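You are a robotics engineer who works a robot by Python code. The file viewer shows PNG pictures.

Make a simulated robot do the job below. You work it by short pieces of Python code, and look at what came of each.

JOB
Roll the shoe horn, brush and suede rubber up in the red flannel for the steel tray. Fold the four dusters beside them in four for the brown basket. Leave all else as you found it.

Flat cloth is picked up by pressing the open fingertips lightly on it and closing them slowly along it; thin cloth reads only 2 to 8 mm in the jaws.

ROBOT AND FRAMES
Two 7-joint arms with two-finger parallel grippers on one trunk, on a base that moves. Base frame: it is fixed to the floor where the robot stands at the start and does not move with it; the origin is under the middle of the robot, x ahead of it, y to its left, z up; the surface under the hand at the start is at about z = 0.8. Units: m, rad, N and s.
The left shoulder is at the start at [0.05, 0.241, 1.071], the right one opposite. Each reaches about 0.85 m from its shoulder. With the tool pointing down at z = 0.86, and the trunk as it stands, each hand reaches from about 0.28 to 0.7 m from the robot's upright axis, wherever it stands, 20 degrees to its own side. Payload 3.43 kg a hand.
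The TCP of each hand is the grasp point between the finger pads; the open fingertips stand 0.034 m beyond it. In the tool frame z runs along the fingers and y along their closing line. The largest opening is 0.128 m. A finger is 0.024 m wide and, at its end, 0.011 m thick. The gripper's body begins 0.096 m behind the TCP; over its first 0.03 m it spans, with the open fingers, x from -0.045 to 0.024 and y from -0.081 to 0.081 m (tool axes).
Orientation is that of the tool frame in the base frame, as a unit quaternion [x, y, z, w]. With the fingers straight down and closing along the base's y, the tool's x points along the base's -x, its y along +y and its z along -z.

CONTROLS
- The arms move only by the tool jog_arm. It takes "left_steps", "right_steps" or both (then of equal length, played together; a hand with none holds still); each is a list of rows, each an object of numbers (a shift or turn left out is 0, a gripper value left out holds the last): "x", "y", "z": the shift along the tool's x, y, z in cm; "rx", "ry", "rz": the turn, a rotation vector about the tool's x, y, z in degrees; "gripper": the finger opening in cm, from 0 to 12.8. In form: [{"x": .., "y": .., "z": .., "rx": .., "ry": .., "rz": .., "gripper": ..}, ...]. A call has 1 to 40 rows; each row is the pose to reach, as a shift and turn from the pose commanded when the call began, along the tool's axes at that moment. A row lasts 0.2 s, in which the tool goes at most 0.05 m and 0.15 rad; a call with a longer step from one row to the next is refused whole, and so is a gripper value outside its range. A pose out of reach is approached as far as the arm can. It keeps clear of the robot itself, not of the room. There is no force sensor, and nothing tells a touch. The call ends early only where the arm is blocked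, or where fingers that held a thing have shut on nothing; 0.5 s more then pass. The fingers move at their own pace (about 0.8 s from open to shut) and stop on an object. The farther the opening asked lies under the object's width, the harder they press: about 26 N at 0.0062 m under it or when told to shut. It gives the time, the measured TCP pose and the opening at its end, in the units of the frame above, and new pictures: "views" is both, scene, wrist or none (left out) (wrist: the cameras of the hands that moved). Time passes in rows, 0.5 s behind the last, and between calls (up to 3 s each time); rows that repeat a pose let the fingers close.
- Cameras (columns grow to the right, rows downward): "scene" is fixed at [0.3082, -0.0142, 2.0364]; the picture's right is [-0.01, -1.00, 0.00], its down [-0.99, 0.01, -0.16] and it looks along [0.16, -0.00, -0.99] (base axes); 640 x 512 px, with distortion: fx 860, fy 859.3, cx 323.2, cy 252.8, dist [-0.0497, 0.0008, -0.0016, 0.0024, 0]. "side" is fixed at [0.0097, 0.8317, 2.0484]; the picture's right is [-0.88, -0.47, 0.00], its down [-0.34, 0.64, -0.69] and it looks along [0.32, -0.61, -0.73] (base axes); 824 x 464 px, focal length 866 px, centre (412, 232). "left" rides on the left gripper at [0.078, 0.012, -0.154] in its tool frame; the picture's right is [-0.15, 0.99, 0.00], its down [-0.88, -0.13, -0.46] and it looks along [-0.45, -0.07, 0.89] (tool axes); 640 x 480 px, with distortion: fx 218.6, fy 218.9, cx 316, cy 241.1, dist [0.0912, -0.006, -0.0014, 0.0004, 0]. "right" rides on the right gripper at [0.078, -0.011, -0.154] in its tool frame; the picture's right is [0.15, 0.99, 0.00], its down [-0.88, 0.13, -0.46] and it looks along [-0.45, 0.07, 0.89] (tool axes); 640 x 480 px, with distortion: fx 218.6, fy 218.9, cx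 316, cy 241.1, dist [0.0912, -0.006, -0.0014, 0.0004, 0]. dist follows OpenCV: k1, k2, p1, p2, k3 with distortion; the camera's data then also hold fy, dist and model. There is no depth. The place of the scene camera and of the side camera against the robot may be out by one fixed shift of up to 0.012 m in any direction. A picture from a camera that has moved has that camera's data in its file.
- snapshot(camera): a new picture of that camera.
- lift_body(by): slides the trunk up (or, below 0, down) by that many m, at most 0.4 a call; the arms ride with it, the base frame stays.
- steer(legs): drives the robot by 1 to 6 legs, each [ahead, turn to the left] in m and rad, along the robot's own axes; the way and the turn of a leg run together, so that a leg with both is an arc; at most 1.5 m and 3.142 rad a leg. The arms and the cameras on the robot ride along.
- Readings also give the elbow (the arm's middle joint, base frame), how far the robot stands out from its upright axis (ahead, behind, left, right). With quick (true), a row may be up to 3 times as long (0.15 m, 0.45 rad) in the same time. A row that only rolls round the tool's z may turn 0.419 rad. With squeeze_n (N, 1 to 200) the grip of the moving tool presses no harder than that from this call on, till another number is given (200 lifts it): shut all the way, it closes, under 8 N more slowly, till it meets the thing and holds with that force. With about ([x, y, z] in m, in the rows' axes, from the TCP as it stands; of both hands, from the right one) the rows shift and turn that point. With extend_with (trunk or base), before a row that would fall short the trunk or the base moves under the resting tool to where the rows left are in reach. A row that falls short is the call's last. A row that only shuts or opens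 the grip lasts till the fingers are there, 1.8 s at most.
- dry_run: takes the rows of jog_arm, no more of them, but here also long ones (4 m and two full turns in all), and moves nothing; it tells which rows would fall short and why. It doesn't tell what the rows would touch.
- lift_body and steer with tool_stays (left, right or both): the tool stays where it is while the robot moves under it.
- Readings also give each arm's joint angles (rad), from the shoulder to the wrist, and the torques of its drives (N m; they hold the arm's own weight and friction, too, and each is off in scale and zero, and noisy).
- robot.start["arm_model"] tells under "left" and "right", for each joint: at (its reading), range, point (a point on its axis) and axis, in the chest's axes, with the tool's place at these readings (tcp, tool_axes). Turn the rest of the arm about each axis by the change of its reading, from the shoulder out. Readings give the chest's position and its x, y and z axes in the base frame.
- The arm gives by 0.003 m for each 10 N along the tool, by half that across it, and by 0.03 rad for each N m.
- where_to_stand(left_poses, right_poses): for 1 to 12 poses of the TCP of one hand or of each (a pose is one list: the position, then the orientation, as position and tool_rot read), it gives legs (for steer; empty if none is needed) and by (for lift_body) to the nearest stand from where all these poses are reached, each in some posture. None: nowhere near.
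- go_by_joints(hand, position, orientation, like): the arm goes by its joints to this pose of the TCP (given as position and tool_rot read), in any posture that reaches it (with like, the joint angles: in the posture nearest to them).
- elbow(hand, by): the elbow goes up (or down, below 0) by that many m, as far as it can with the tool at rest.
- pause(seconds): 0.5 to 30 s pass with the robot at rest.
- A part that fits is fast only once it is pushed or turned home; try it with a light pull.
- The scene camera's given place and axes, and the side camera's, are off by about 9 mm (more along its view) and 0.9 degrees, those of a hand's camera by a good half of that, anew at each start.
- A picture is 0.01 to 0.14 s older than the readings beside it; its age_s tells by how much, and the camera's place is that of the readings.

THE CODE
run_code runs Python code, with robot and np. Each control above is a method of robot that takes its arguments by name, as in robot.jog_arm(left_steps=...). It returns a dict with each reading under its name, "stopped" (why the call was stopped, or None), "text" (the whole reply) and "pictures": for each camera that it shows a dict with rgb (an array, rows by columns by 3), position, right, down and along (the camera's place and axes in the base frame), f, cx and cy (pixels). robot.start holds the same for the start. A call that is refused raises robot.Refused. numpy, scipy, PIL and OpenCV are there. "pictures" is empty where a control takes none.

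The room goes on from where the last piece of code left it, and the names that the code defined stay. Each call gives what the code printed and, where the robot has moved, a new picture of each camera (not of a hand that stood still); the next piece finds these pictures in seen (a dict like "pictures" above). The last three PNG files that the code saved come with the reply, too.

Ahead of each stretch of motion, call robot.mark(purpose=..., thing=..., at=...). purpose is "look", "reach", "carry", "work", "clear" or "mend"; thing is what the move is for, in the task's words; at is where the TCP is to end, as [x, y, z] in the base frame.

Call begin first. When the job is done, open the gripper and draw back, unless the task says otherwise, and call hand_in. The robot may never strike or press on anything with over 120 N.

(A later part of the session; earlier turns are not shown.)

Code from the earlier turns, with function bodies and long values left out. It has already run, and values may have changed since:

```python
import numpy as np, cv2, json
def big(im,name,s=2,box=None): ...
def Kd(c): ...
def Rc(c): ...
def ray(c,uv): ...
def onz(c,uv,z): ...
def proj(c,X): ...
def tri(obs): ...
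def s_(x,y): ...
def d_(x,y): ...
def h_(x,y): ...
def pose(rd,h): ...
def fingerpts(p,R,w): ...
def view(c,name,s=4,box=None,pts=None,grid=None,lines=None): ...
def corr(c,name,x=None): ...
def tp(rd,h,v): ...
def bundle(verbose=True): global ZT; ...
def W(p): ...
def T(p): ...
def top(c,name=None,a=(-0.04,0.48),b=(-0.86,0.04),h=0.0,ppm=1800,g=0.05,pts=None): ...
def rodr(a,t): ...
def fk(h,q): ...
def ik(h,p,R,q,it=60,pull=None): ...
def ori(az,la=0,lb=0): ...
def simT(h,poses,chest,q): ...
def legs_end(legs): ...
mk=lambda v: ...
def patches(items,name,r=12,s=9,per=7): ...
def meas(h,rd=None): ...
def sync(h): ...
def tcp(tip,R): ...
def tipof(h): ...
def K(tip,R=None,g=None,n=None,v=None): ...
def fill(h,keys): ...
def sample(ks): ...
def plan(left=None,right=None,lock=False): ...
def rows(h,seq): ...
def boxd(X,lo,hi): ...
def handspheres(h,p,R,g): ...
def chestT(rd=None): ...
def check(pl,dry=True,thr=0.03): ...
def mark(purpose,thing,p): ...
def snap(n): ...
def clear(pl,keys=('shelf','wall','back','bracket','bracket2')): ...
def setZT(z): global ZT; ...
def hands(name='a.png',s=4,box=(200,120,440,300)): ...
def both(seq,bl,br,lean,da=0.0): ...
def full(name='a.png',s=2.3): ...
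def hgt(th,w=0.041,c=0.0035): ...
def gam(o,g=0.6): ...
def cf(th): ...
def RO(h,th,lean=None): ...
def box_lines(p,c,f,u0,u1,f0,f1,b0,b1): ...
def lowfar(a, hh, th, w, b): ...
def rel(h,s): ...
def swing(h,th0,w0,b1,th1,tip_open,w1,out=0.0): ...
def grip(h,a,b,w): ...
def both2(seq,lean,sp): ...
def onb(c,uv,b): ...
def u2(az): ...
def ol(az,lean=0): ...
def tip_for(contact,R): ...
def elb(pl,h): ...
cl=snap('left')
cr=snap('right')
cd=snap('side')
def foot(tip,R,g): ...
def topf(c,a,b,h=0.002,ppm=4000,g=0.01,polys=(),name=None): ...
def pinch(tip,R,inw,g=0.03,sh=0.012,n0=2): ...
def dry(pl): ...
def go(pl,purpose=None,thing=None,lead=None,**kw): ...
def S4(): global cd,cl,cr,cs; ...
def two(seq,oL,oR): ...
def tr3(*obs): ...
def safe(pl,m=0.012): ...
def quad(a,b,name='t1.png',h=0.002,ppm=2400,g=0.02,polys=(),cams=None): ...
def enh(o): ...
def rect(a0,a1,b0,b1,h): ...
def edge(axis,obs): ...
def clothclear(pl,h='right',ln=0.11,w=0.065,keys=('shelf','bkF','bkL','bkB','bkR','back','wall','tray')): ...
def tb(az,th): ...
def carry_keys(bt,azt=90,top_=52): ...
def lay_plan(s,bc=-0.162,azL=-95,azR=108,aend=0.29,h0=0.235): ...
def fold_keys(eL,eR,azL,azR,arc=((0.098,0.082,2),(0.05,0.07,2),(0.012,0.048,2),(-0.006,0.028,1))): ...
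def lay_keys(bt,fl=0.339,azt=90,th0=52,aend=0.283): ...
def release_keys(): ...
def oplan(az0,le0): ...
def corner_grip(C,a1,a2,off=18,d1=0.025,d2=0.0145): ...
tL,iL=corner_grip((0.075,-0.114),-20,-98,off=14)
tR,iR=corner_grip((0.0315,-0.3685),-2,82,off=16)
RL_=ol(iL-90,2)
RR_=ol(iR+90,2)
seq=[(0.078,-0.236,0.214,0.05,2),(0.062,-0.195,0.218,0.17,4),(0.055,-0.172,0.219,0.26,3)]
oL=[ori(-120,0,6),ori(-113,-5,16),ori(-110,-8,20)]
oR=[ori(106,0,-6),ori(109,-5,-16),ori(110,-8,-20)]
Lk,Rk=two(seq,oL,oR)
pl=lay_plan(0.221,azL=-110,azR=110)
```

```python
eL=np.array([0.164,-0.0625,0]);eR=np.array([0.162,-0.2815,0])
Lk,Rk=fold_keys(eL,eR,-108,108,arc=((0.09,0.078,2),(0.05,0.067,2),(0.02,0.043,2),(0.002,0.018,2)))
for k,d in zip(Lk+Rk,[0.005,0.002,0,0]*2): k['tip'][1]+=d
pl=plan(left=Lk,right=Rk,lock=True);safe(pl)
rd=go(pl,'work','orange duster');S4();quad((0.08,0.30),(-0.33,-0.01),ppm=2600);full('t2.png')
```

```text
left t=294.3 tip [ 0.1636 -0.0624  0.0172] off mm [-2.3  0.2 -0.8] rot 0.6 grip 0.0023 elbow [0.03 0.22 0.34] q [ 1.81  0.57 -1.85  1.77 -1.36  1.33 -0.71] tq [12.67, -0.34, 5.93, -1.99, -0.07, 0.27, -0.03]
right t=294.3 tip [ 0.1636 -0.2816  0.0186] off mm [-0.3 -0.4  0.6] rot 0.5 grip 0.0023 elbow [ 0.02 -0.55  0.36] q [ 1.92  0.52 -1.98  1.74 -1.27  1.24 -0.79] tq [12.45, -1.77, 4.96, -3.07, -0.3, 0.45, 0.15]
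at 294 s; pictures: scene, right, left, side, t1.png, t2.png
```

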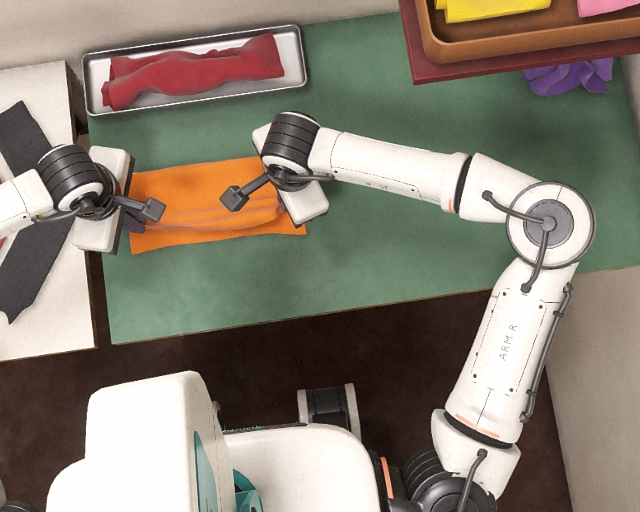

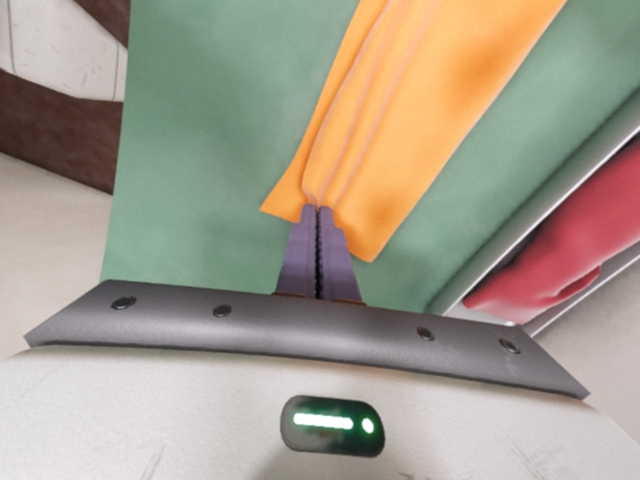

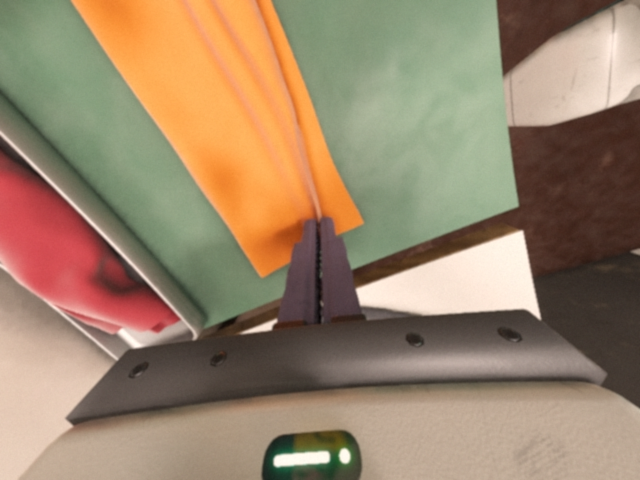

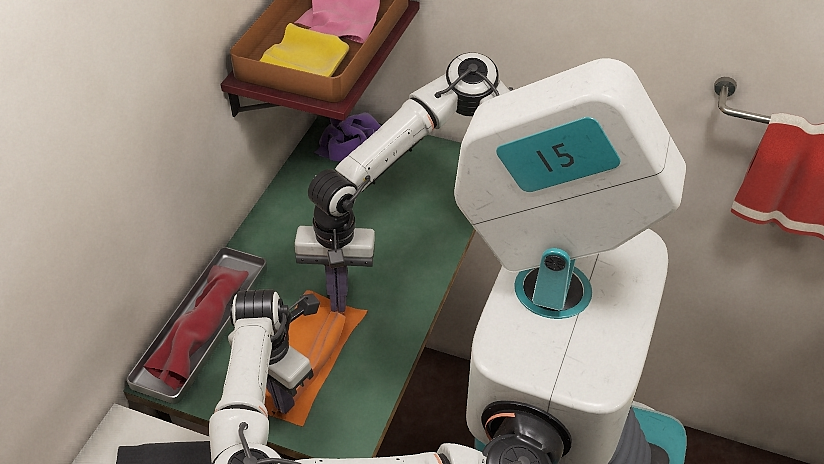

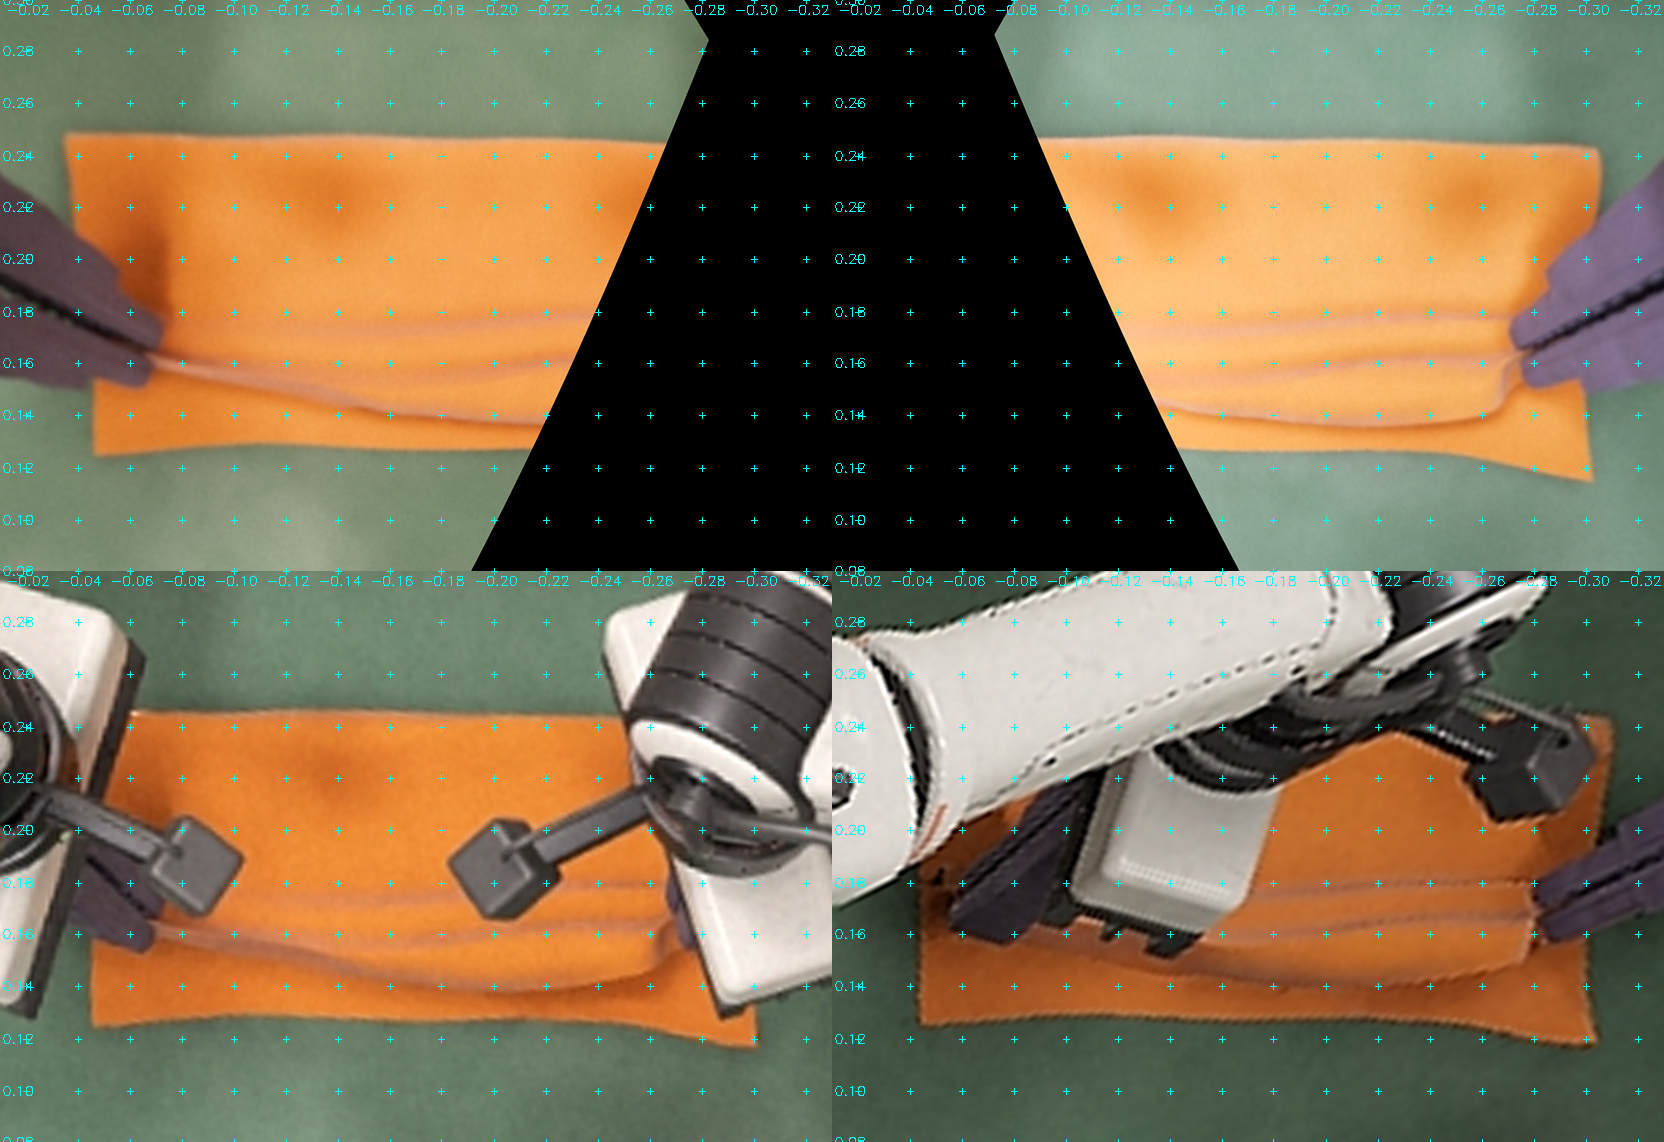

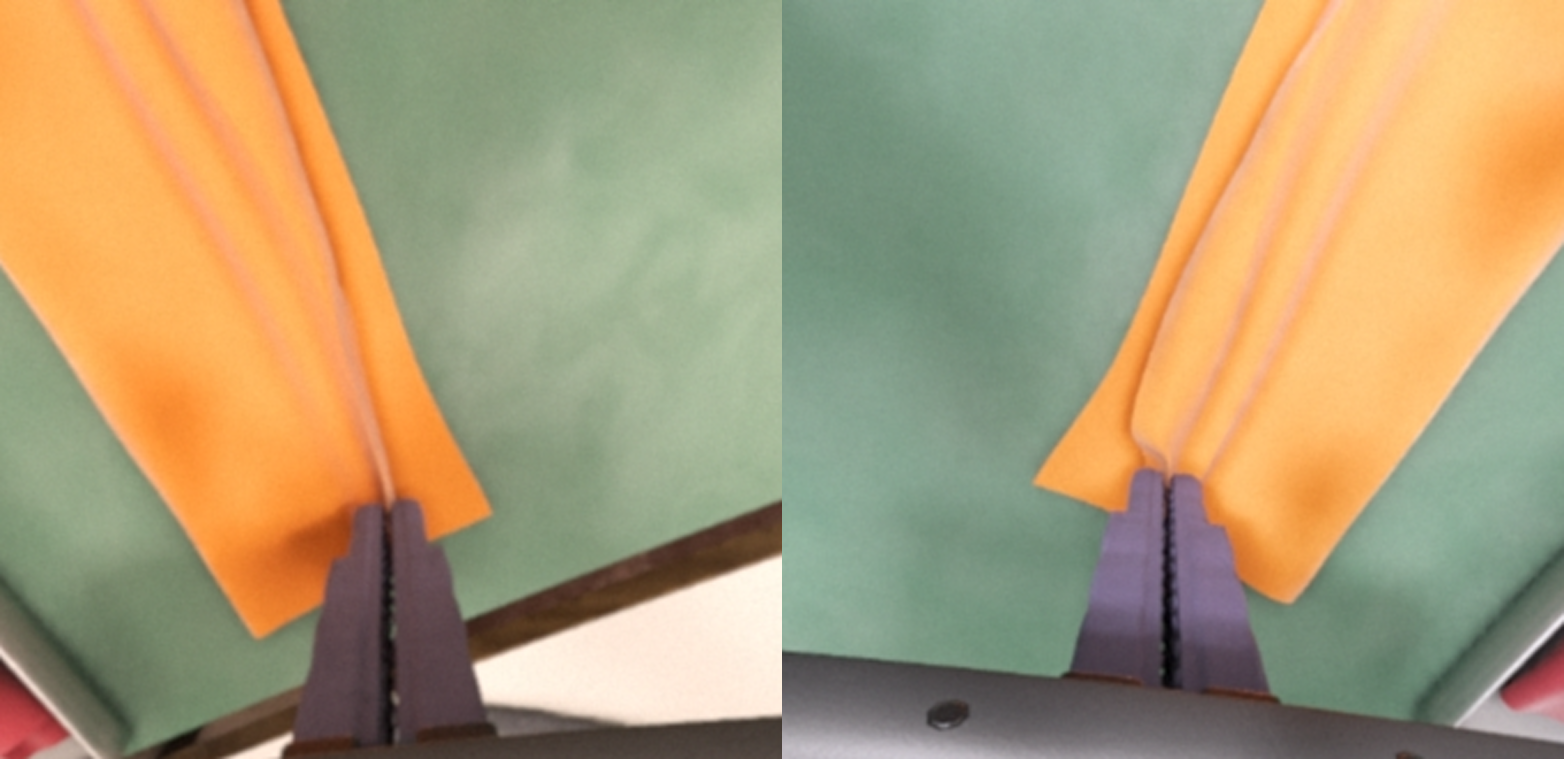

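```python
eL=np.array([0.172,-0.0645,0.003]);eR=np.array([0.167,-0.2795,0.003])
pl=plan(left=[K(eL+[-0.001,0,0.004],n=1),K(eL,n=1),K(eL+0.020*u2(168),None,0.034,n=5)],right=[K(eR+[-0.001,0,0.004],n=1),K(eR,n=1),K(eR+0.020*u2(194),None,0.034,n=5)],lock=True)
go(pl,'work','orange duster',squeeze_n=40)
tl=tipof('left');tr=tipof('right')
Lk=[K(tl+[-0.001,0.003,0.03],n=2),K((0.15,-0.015,0.08),ori(-90,0,24),0.034,n=4)]
Rk=[K(tr+[-0.001,0,0.03],n=2),K((0.185,-0.19,0.05),ori(165,0,0),0.07,n=5)]
pl=plan(left=Lk,right=Rk,lock=True);safe(pl)
rd=go(pl,'clear','orange duster');S4();quad((0.08,0.30),(-0.33,-0.01),ppm=2600)
```

```text
left t=301.0 tip [ 0.1503 -0.06    0.0042] off mm [-2.1  0.3  1.2] rot 0.3 grip 0.0345 elbow [0.03 0.23 0.33] q [ 1.8   0.59 -1.86  1.83 -1.4   1.31 -0.67] tq [11.53, 0.13, 5.43, -1.5, 0.26, 0.32, -0.01]
right t=301.0 tip [ 0.148  -0.2843  0.0046] off mm [ 0.4 -0.3  1.6] rot 0.5 grip 0.034 elbow [ 0.01 -0.55  0.36] q [ 1.93  0.54 -2.02  1.82 -1.3   1.2  -0.74] tq [11.28, -1.65, 3.96, -2.11, 0.12, 0.43, 0.1]
left t=303.3 tip [ 0.1477 -0.015   0.0797] off mm [-2.3 -0.  -0.3] rot 0.3 grip 0.0343 elbow [-0.05  0.32  0.32] q [ 1.84  0.99 -1.74  1.9  -1.15  1.25 -0.69] tq [10.72, -1.87, 6.76, -2.01, 0.26, -0.29, -0.04]
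right t=303.3 tip [ 0.1848 -0.19    0.0504] off mm [0.  0.2 0.4] rot 0.3 grip 0.0702 elbow [ 0.05 -0.45  0.36] q [ 1.87  0.2  -1.83  1.44 -1.25  1.42 -1.72] tq [13.95, -0.17, 4.98, -2.7, -0.28, 0.01, 0.17]
at 303 s; pictures: scene, right, left, side, t1.png
```

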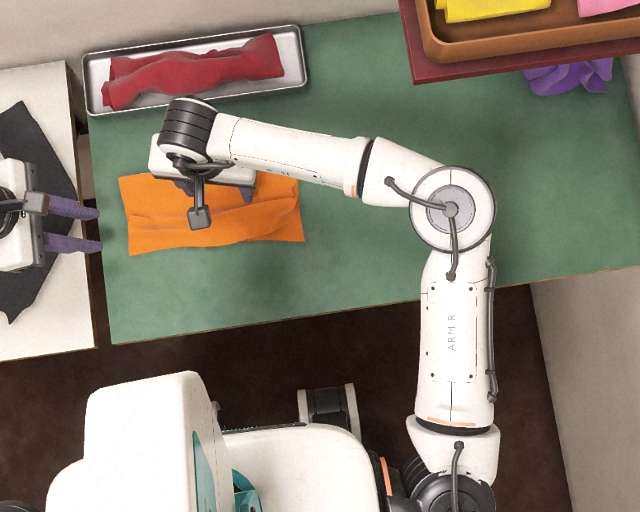

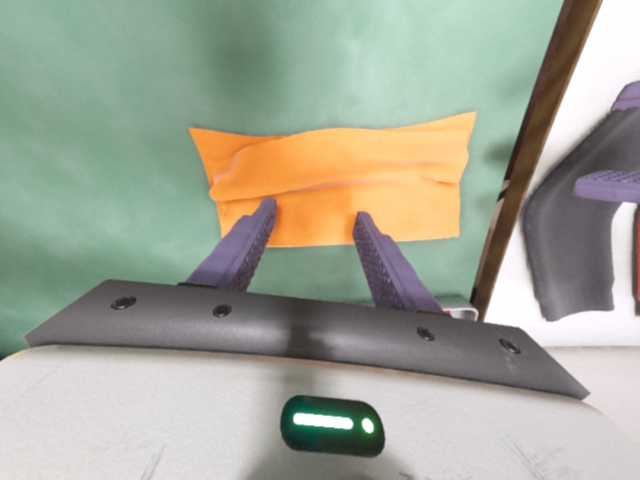

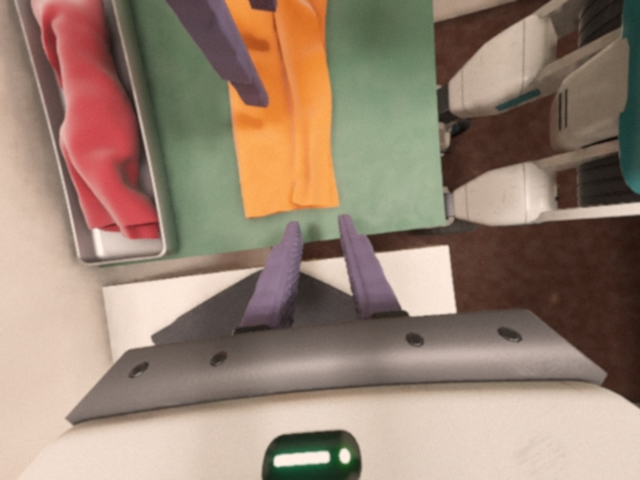

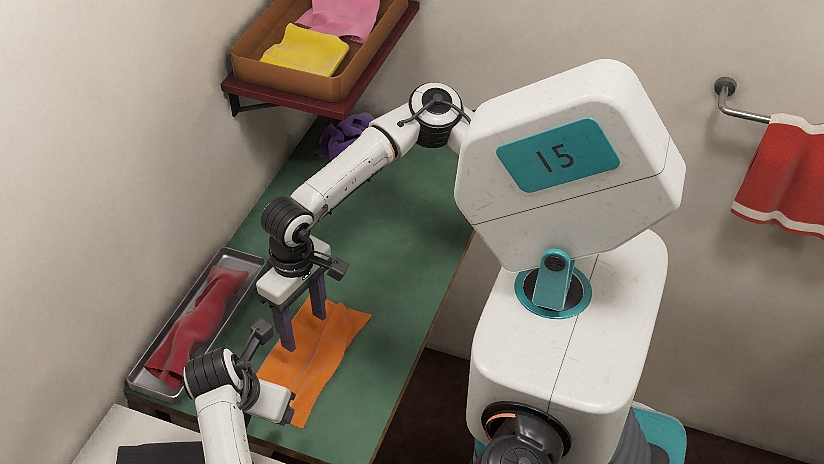

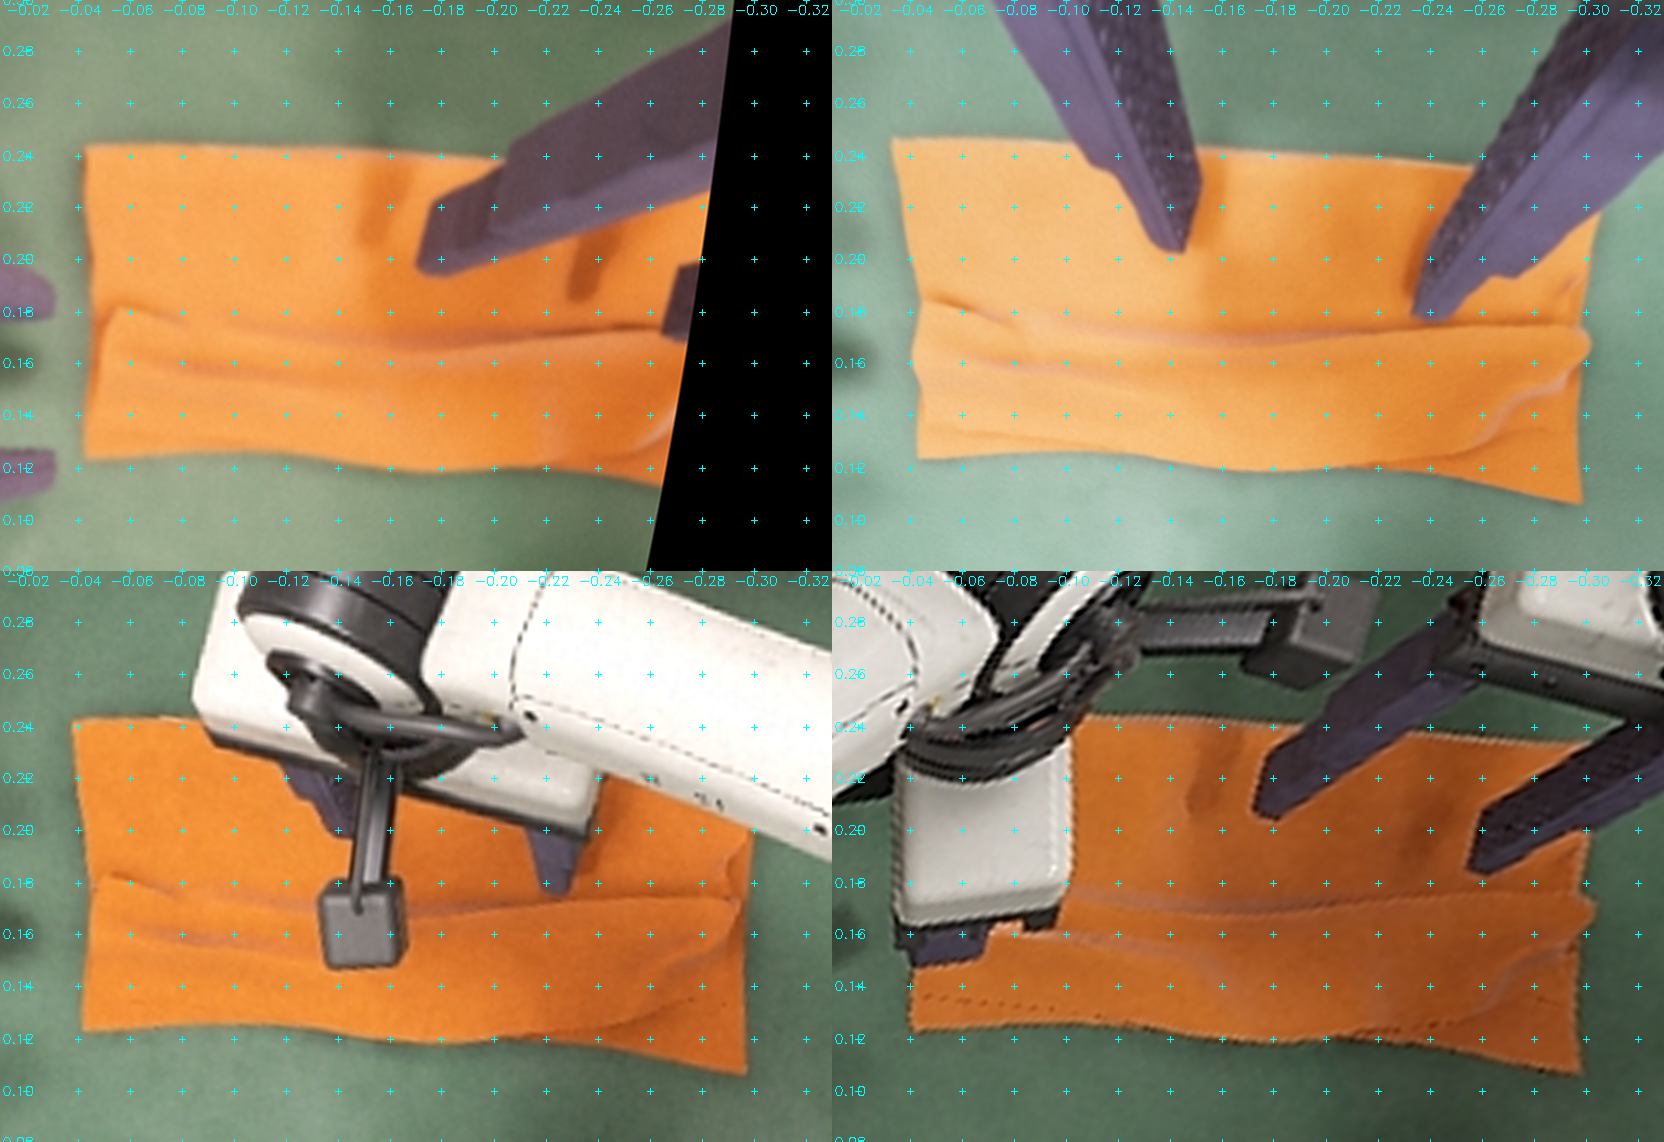

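```python
Rm=ol(179,0);tm=np.array([0.196,-0.170,0.0005])
pl=plan(right=[K(tm+[0,0,0.018],Rm,0.062,n=2),K(tm,Rm,0.062,n=2),K(tm,Rm,0.0,n=9),K(tm,Rm,0.0,n=1)]);safe(pl)
rd=go(pl,'work','orange duster',squeeze_n=20);S4();quad((0.08,0.30),(-0.33,-0.01),'t3.png',ppm=2600,cams=((cr,cl),))
if rd['right_grip_width']>0.0028:
    pl=plan(right=[K(tm+[0,0,0.03],n=2),K(tm+[0,0,0.14],n=4)]);safe(pl)
    rd=go(pl,'work','orange duster');S4();full('t1.png');view(cd,'t2.png',6,box=(220,230,380,420))
```

```text
right t=309.0 tip [ 0.1965 -0.1693  0.0028] off mm [0.4 0.6 2.3] rot 0.4 grip 0.003 elbow [ 0.06 -0.43  0.33] q [ 1.76  0.13 -1.85  1.36 -1.33  1.36 -1.97] tq [12.3, -0.2, 3.37, -1.93, -0.32, 0.34, 0.15]
right t=310.7 tip [ 0.1965 -0.1705  0.1407] off mm [ 0.5 -0.5  0.2] rot 0.1 grip 0.003 elbow [ 0.04 -0.43  0.39] q [ 1.97  0.12 -1.72  1.25 -1.17  1.6  -2.04] tq [13.25, -0.19, 4.64, -3.54, -0.11, 0.21, 0.09]
at 311 s; pictures: scene, right, side, t3.png, t1.png, t2.png
```

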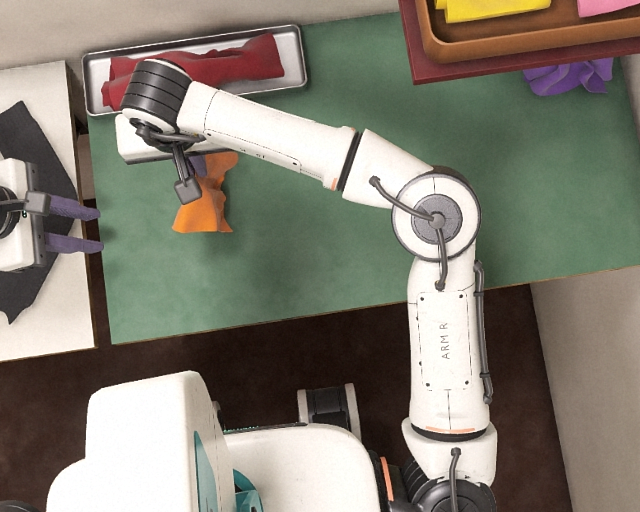

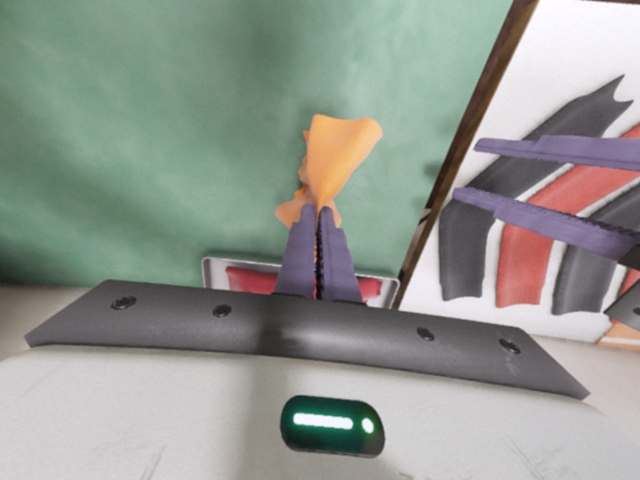

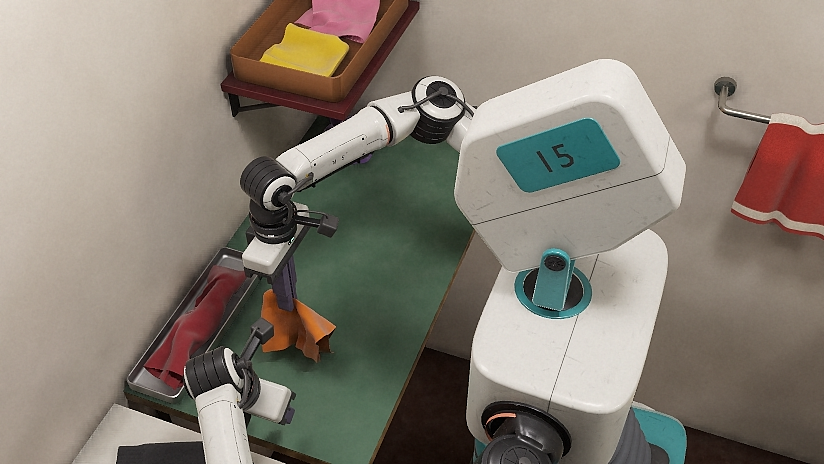

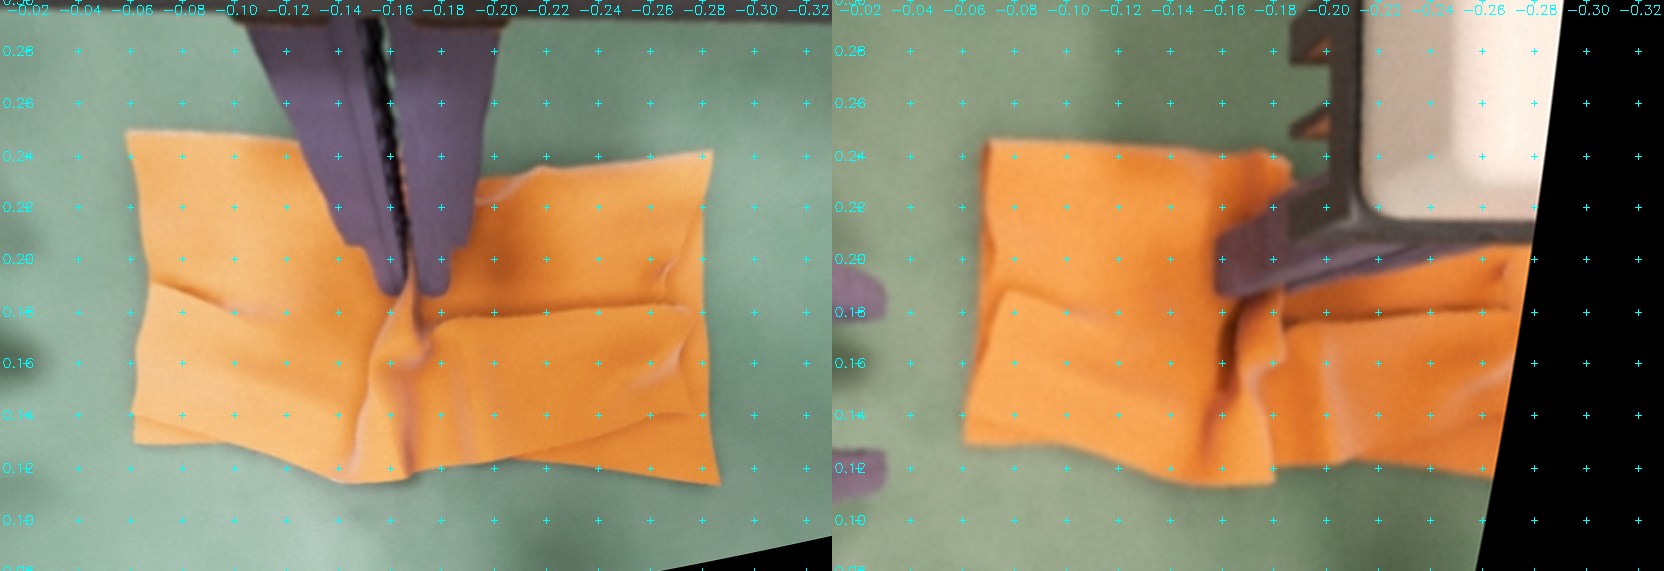

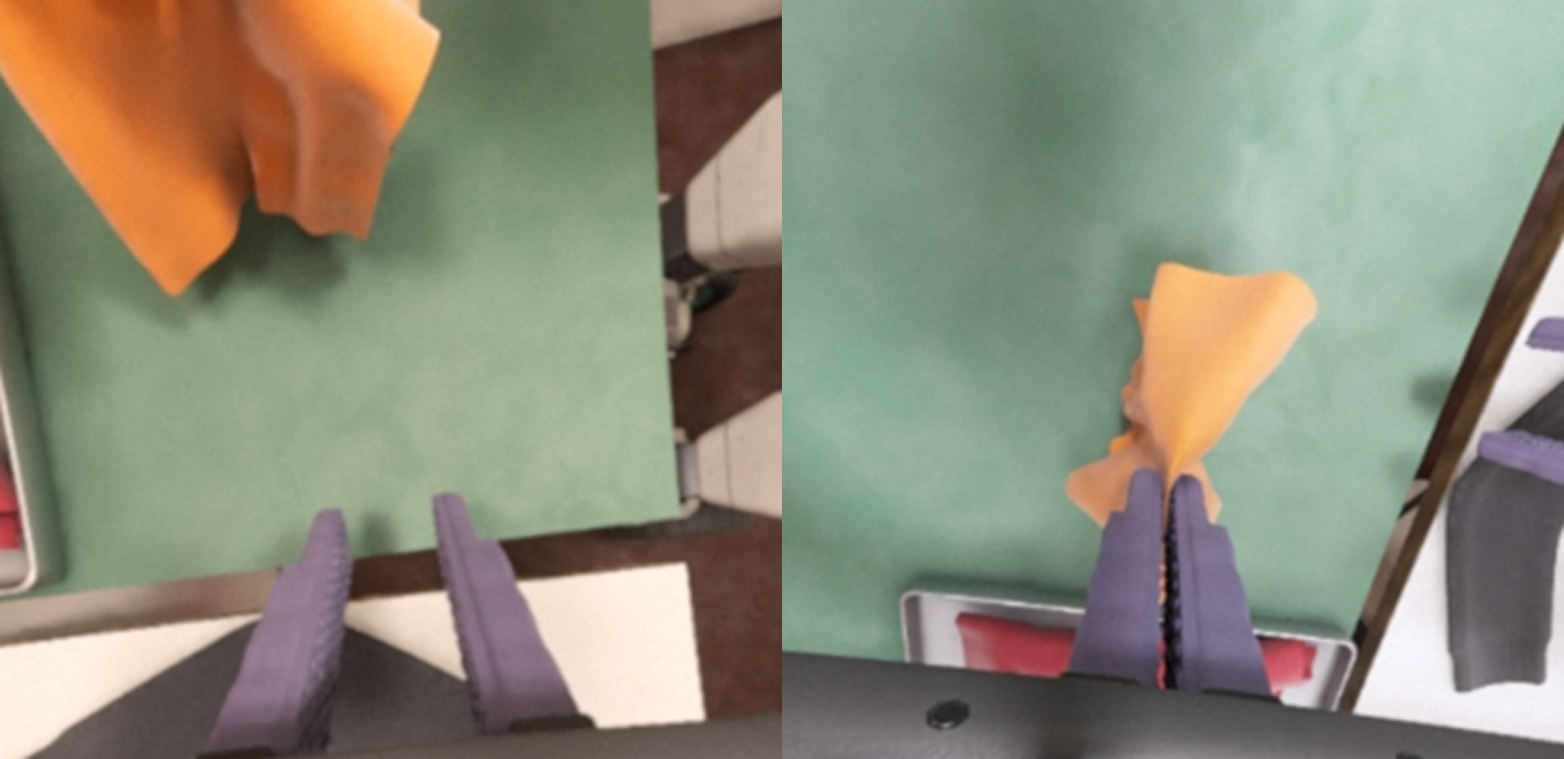

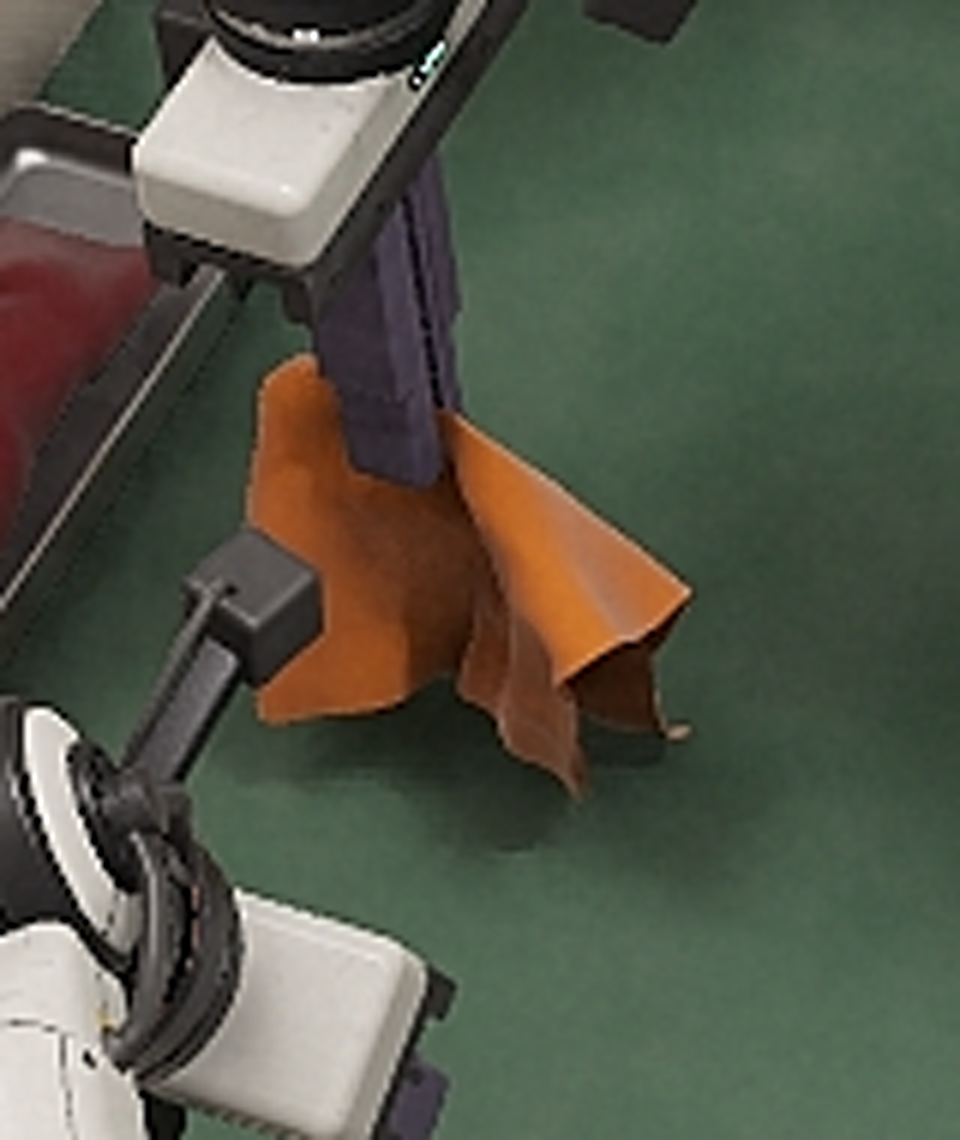

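```python
bt=-0.562
ck=[K((0.17,-0.23,0.33),tb(150,14)),K((0.18,-0.335,0.51),tb(115,36)),K((0.27,-0.48,0.545),tb(95,50)),K((0.36,bt+0.005,0.52),tb(90,56)),K((0.395,bt,0.482),tb(90,56))]
pl=plan(right=ck);safe(pl);print(clothclear(pl,ln=0.12,w=0.08))
rd=go(pl,'carry','orange duster');S4();view(cd,'t1.png',7,box=(210,0,430,130));view(cr,'t2.png',3,box=(140,40,540,320))
```

```text
{'bkF': (0.027, 13), 'bkL': (0.018, 20), 'bkB': (0.013, 22), 'shelf': (0.025, 22), 'back': (0.038, 22)}
right t=317.3 tip [ 0.396  -0.5635  0.4806] off mm [ 1.1 -1.4 -1.2] rot 0.4 grip 0.003 elbow [-0.07 -0.59  0.45] q [ 2.35  0.68 -1.75  0.86 -1.47  1.24 -1.41] tq [11.67, -6.63, 3.75, -2.26, -0.22, -0.93, 0.12]
at 317 s; pictures: scene, right, side, t1.png, t2.png
```

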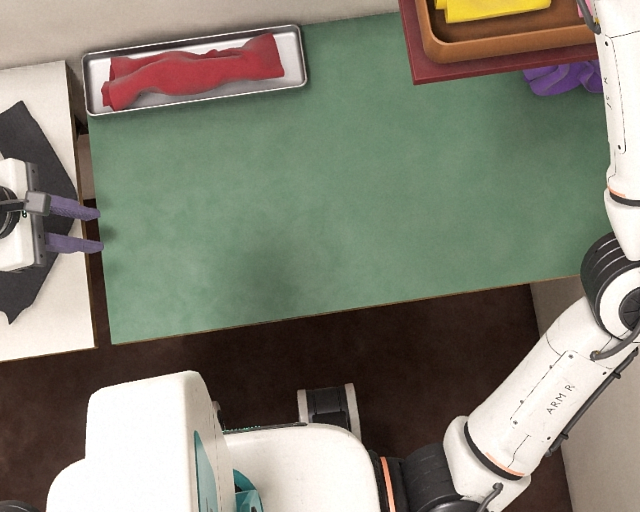

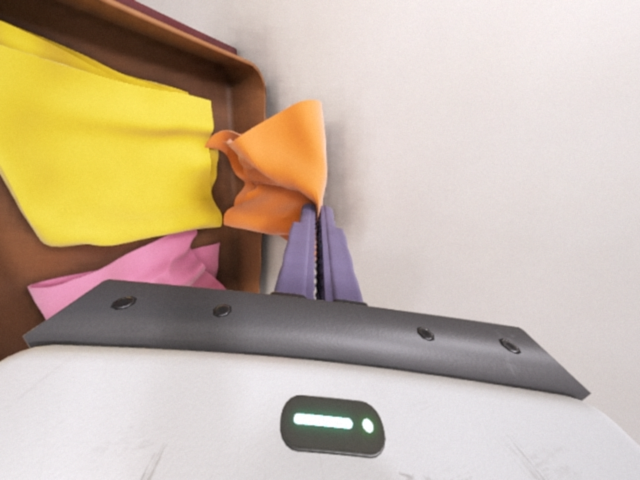

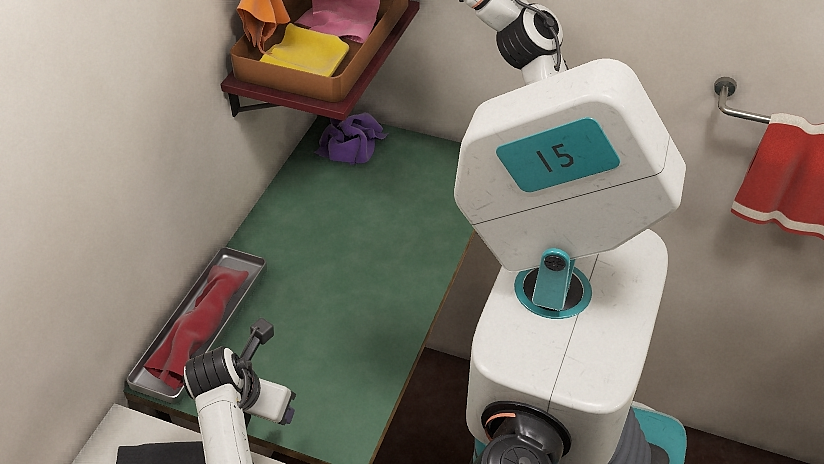

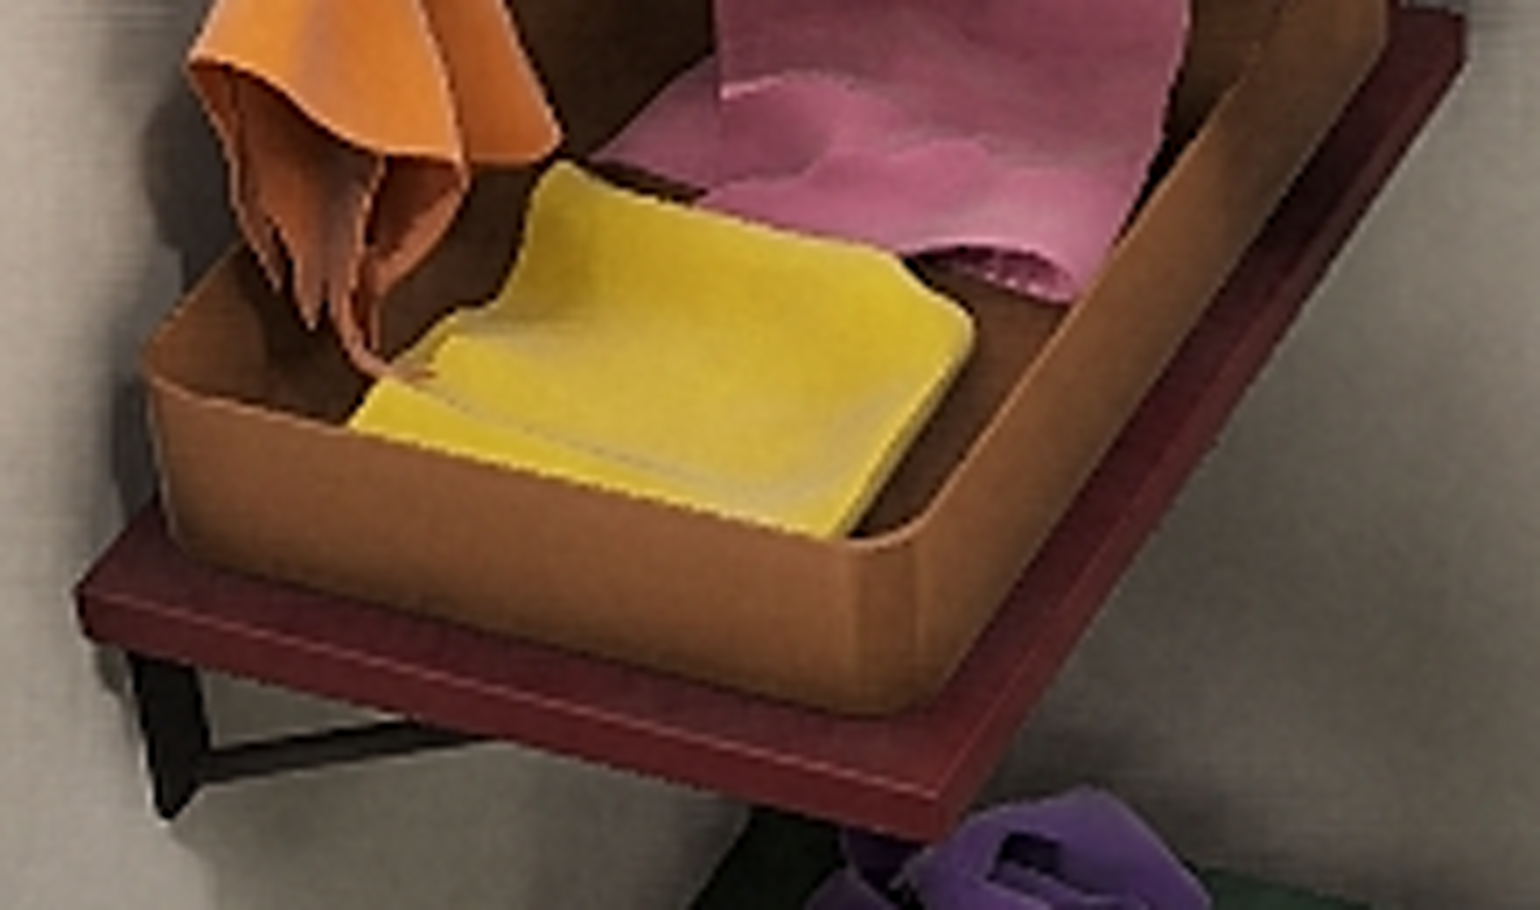

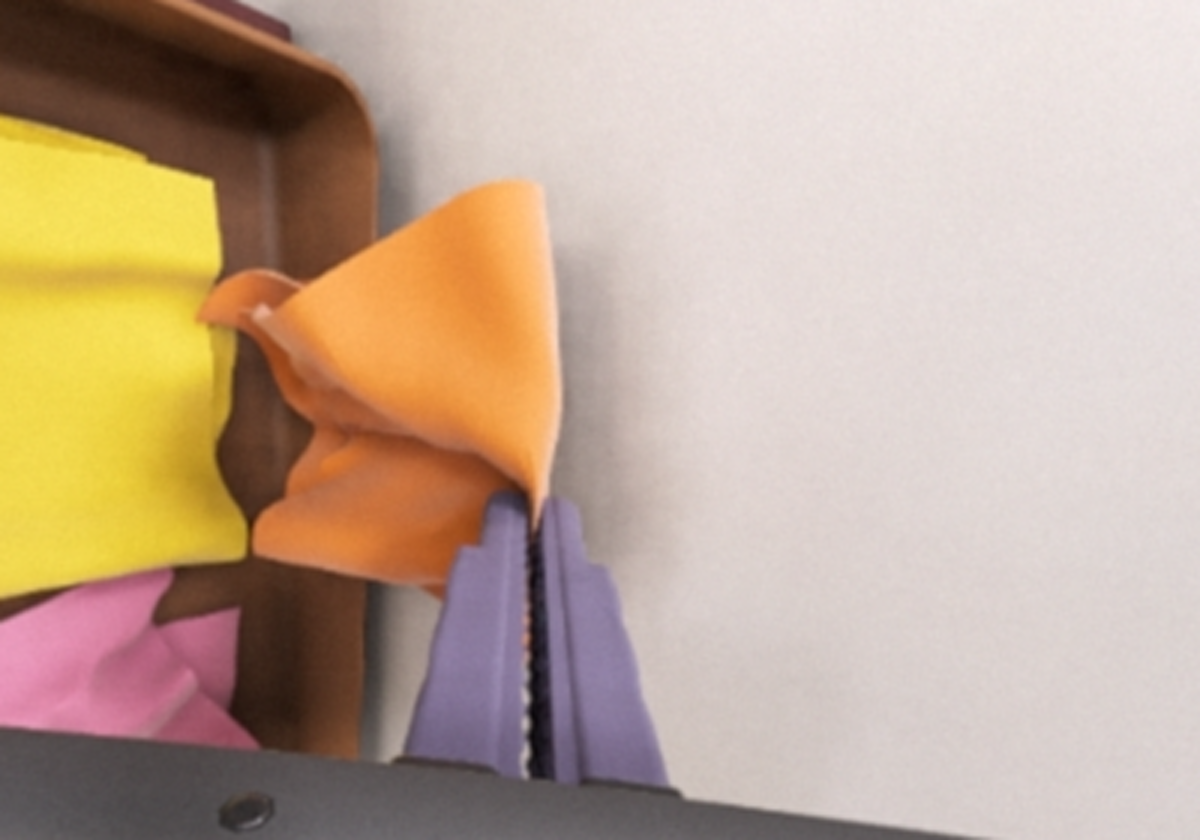

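```python
sp=lambda x,y:(210+x/7-.43,y/7-.43); rp=lambda x,y:(140+x/3-.33,40+y/3-.33)
print('inner near corner',tr3((cd,sp(432,378)),(cr,rp(198,320))))
print('cone near',tr3((cd,sp(465,165)),(cr,rp(262,310))))
print('cone far',tr3((cd,sp(190,62)),(cr,rp(541,183))))
print('closed near corner',tr3((cd,sp(560,148)),(cr,rp(253,550))))
for nm,s in[('far inner corner',sp(313,330)),('far outer',sp(282,288)),('near outer',sp(375,345))]:
    print(nm,[T(onb(cd,s,b)).round(3) if np.ndim(onb(cd,s,b))==1 and abs(onb(cd,s,b)[2])>0.7 else onb(cd,s,b).round(3) for b in(-0.51,-0.53,-0.55)])
print('yellow far-right',tr3((cd,sp(560,162)),(cr,rp(243,556))))
view(cd,'t1.png',16,box=(230,0,300,65));view(cr,'t2.png',7,box=(190,90,340,250))
```

```text
inner near corner (array([ 0.3807, -0.5291,  0.3501]), [array([-0., -0.]), array([-0., -0.])])
cone near (array([ 0.3512, -0.5133,  0.4269]), [array([1.2, 0.9]), array([3.8, 0.4])])
cone far (array([ 0.4014, -0.4772,  0.4661]), [array([0.4, 0.7]), array([1.6, 0.8])])
closed near corner (array([ 0.3784, -0.603 ,  0.3737]), [array([-0.2, -0.1]), array([-0.4,  0. ])])
far inner corner [array([ 0.401, -0.51 ,  0.372]), array([ 0.414, -0.53 ,  0.356]), array([ 0.427, -0.55 ,  0.34 ])]
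far outer [array([ 0.408, -0.51 ,  0.383]), array([ 0.421, -0.53 ,  0.367]), array([ 0.434, -0.55 ,  0.351])]
near outer [array([ 0.384, -0.51 ,  0.372]), array([ 0.396, -0.53 ,  0.356]), array([ 0.409, -0.55 ,  0.34 ])]
yellow far-right (array([ 0.3821, -0.6101,  0.3637]), [array([0.2, 0.2]), array([ 0.5, -0.1])])
at 317 s; pictures: t1.png, t2.png
```

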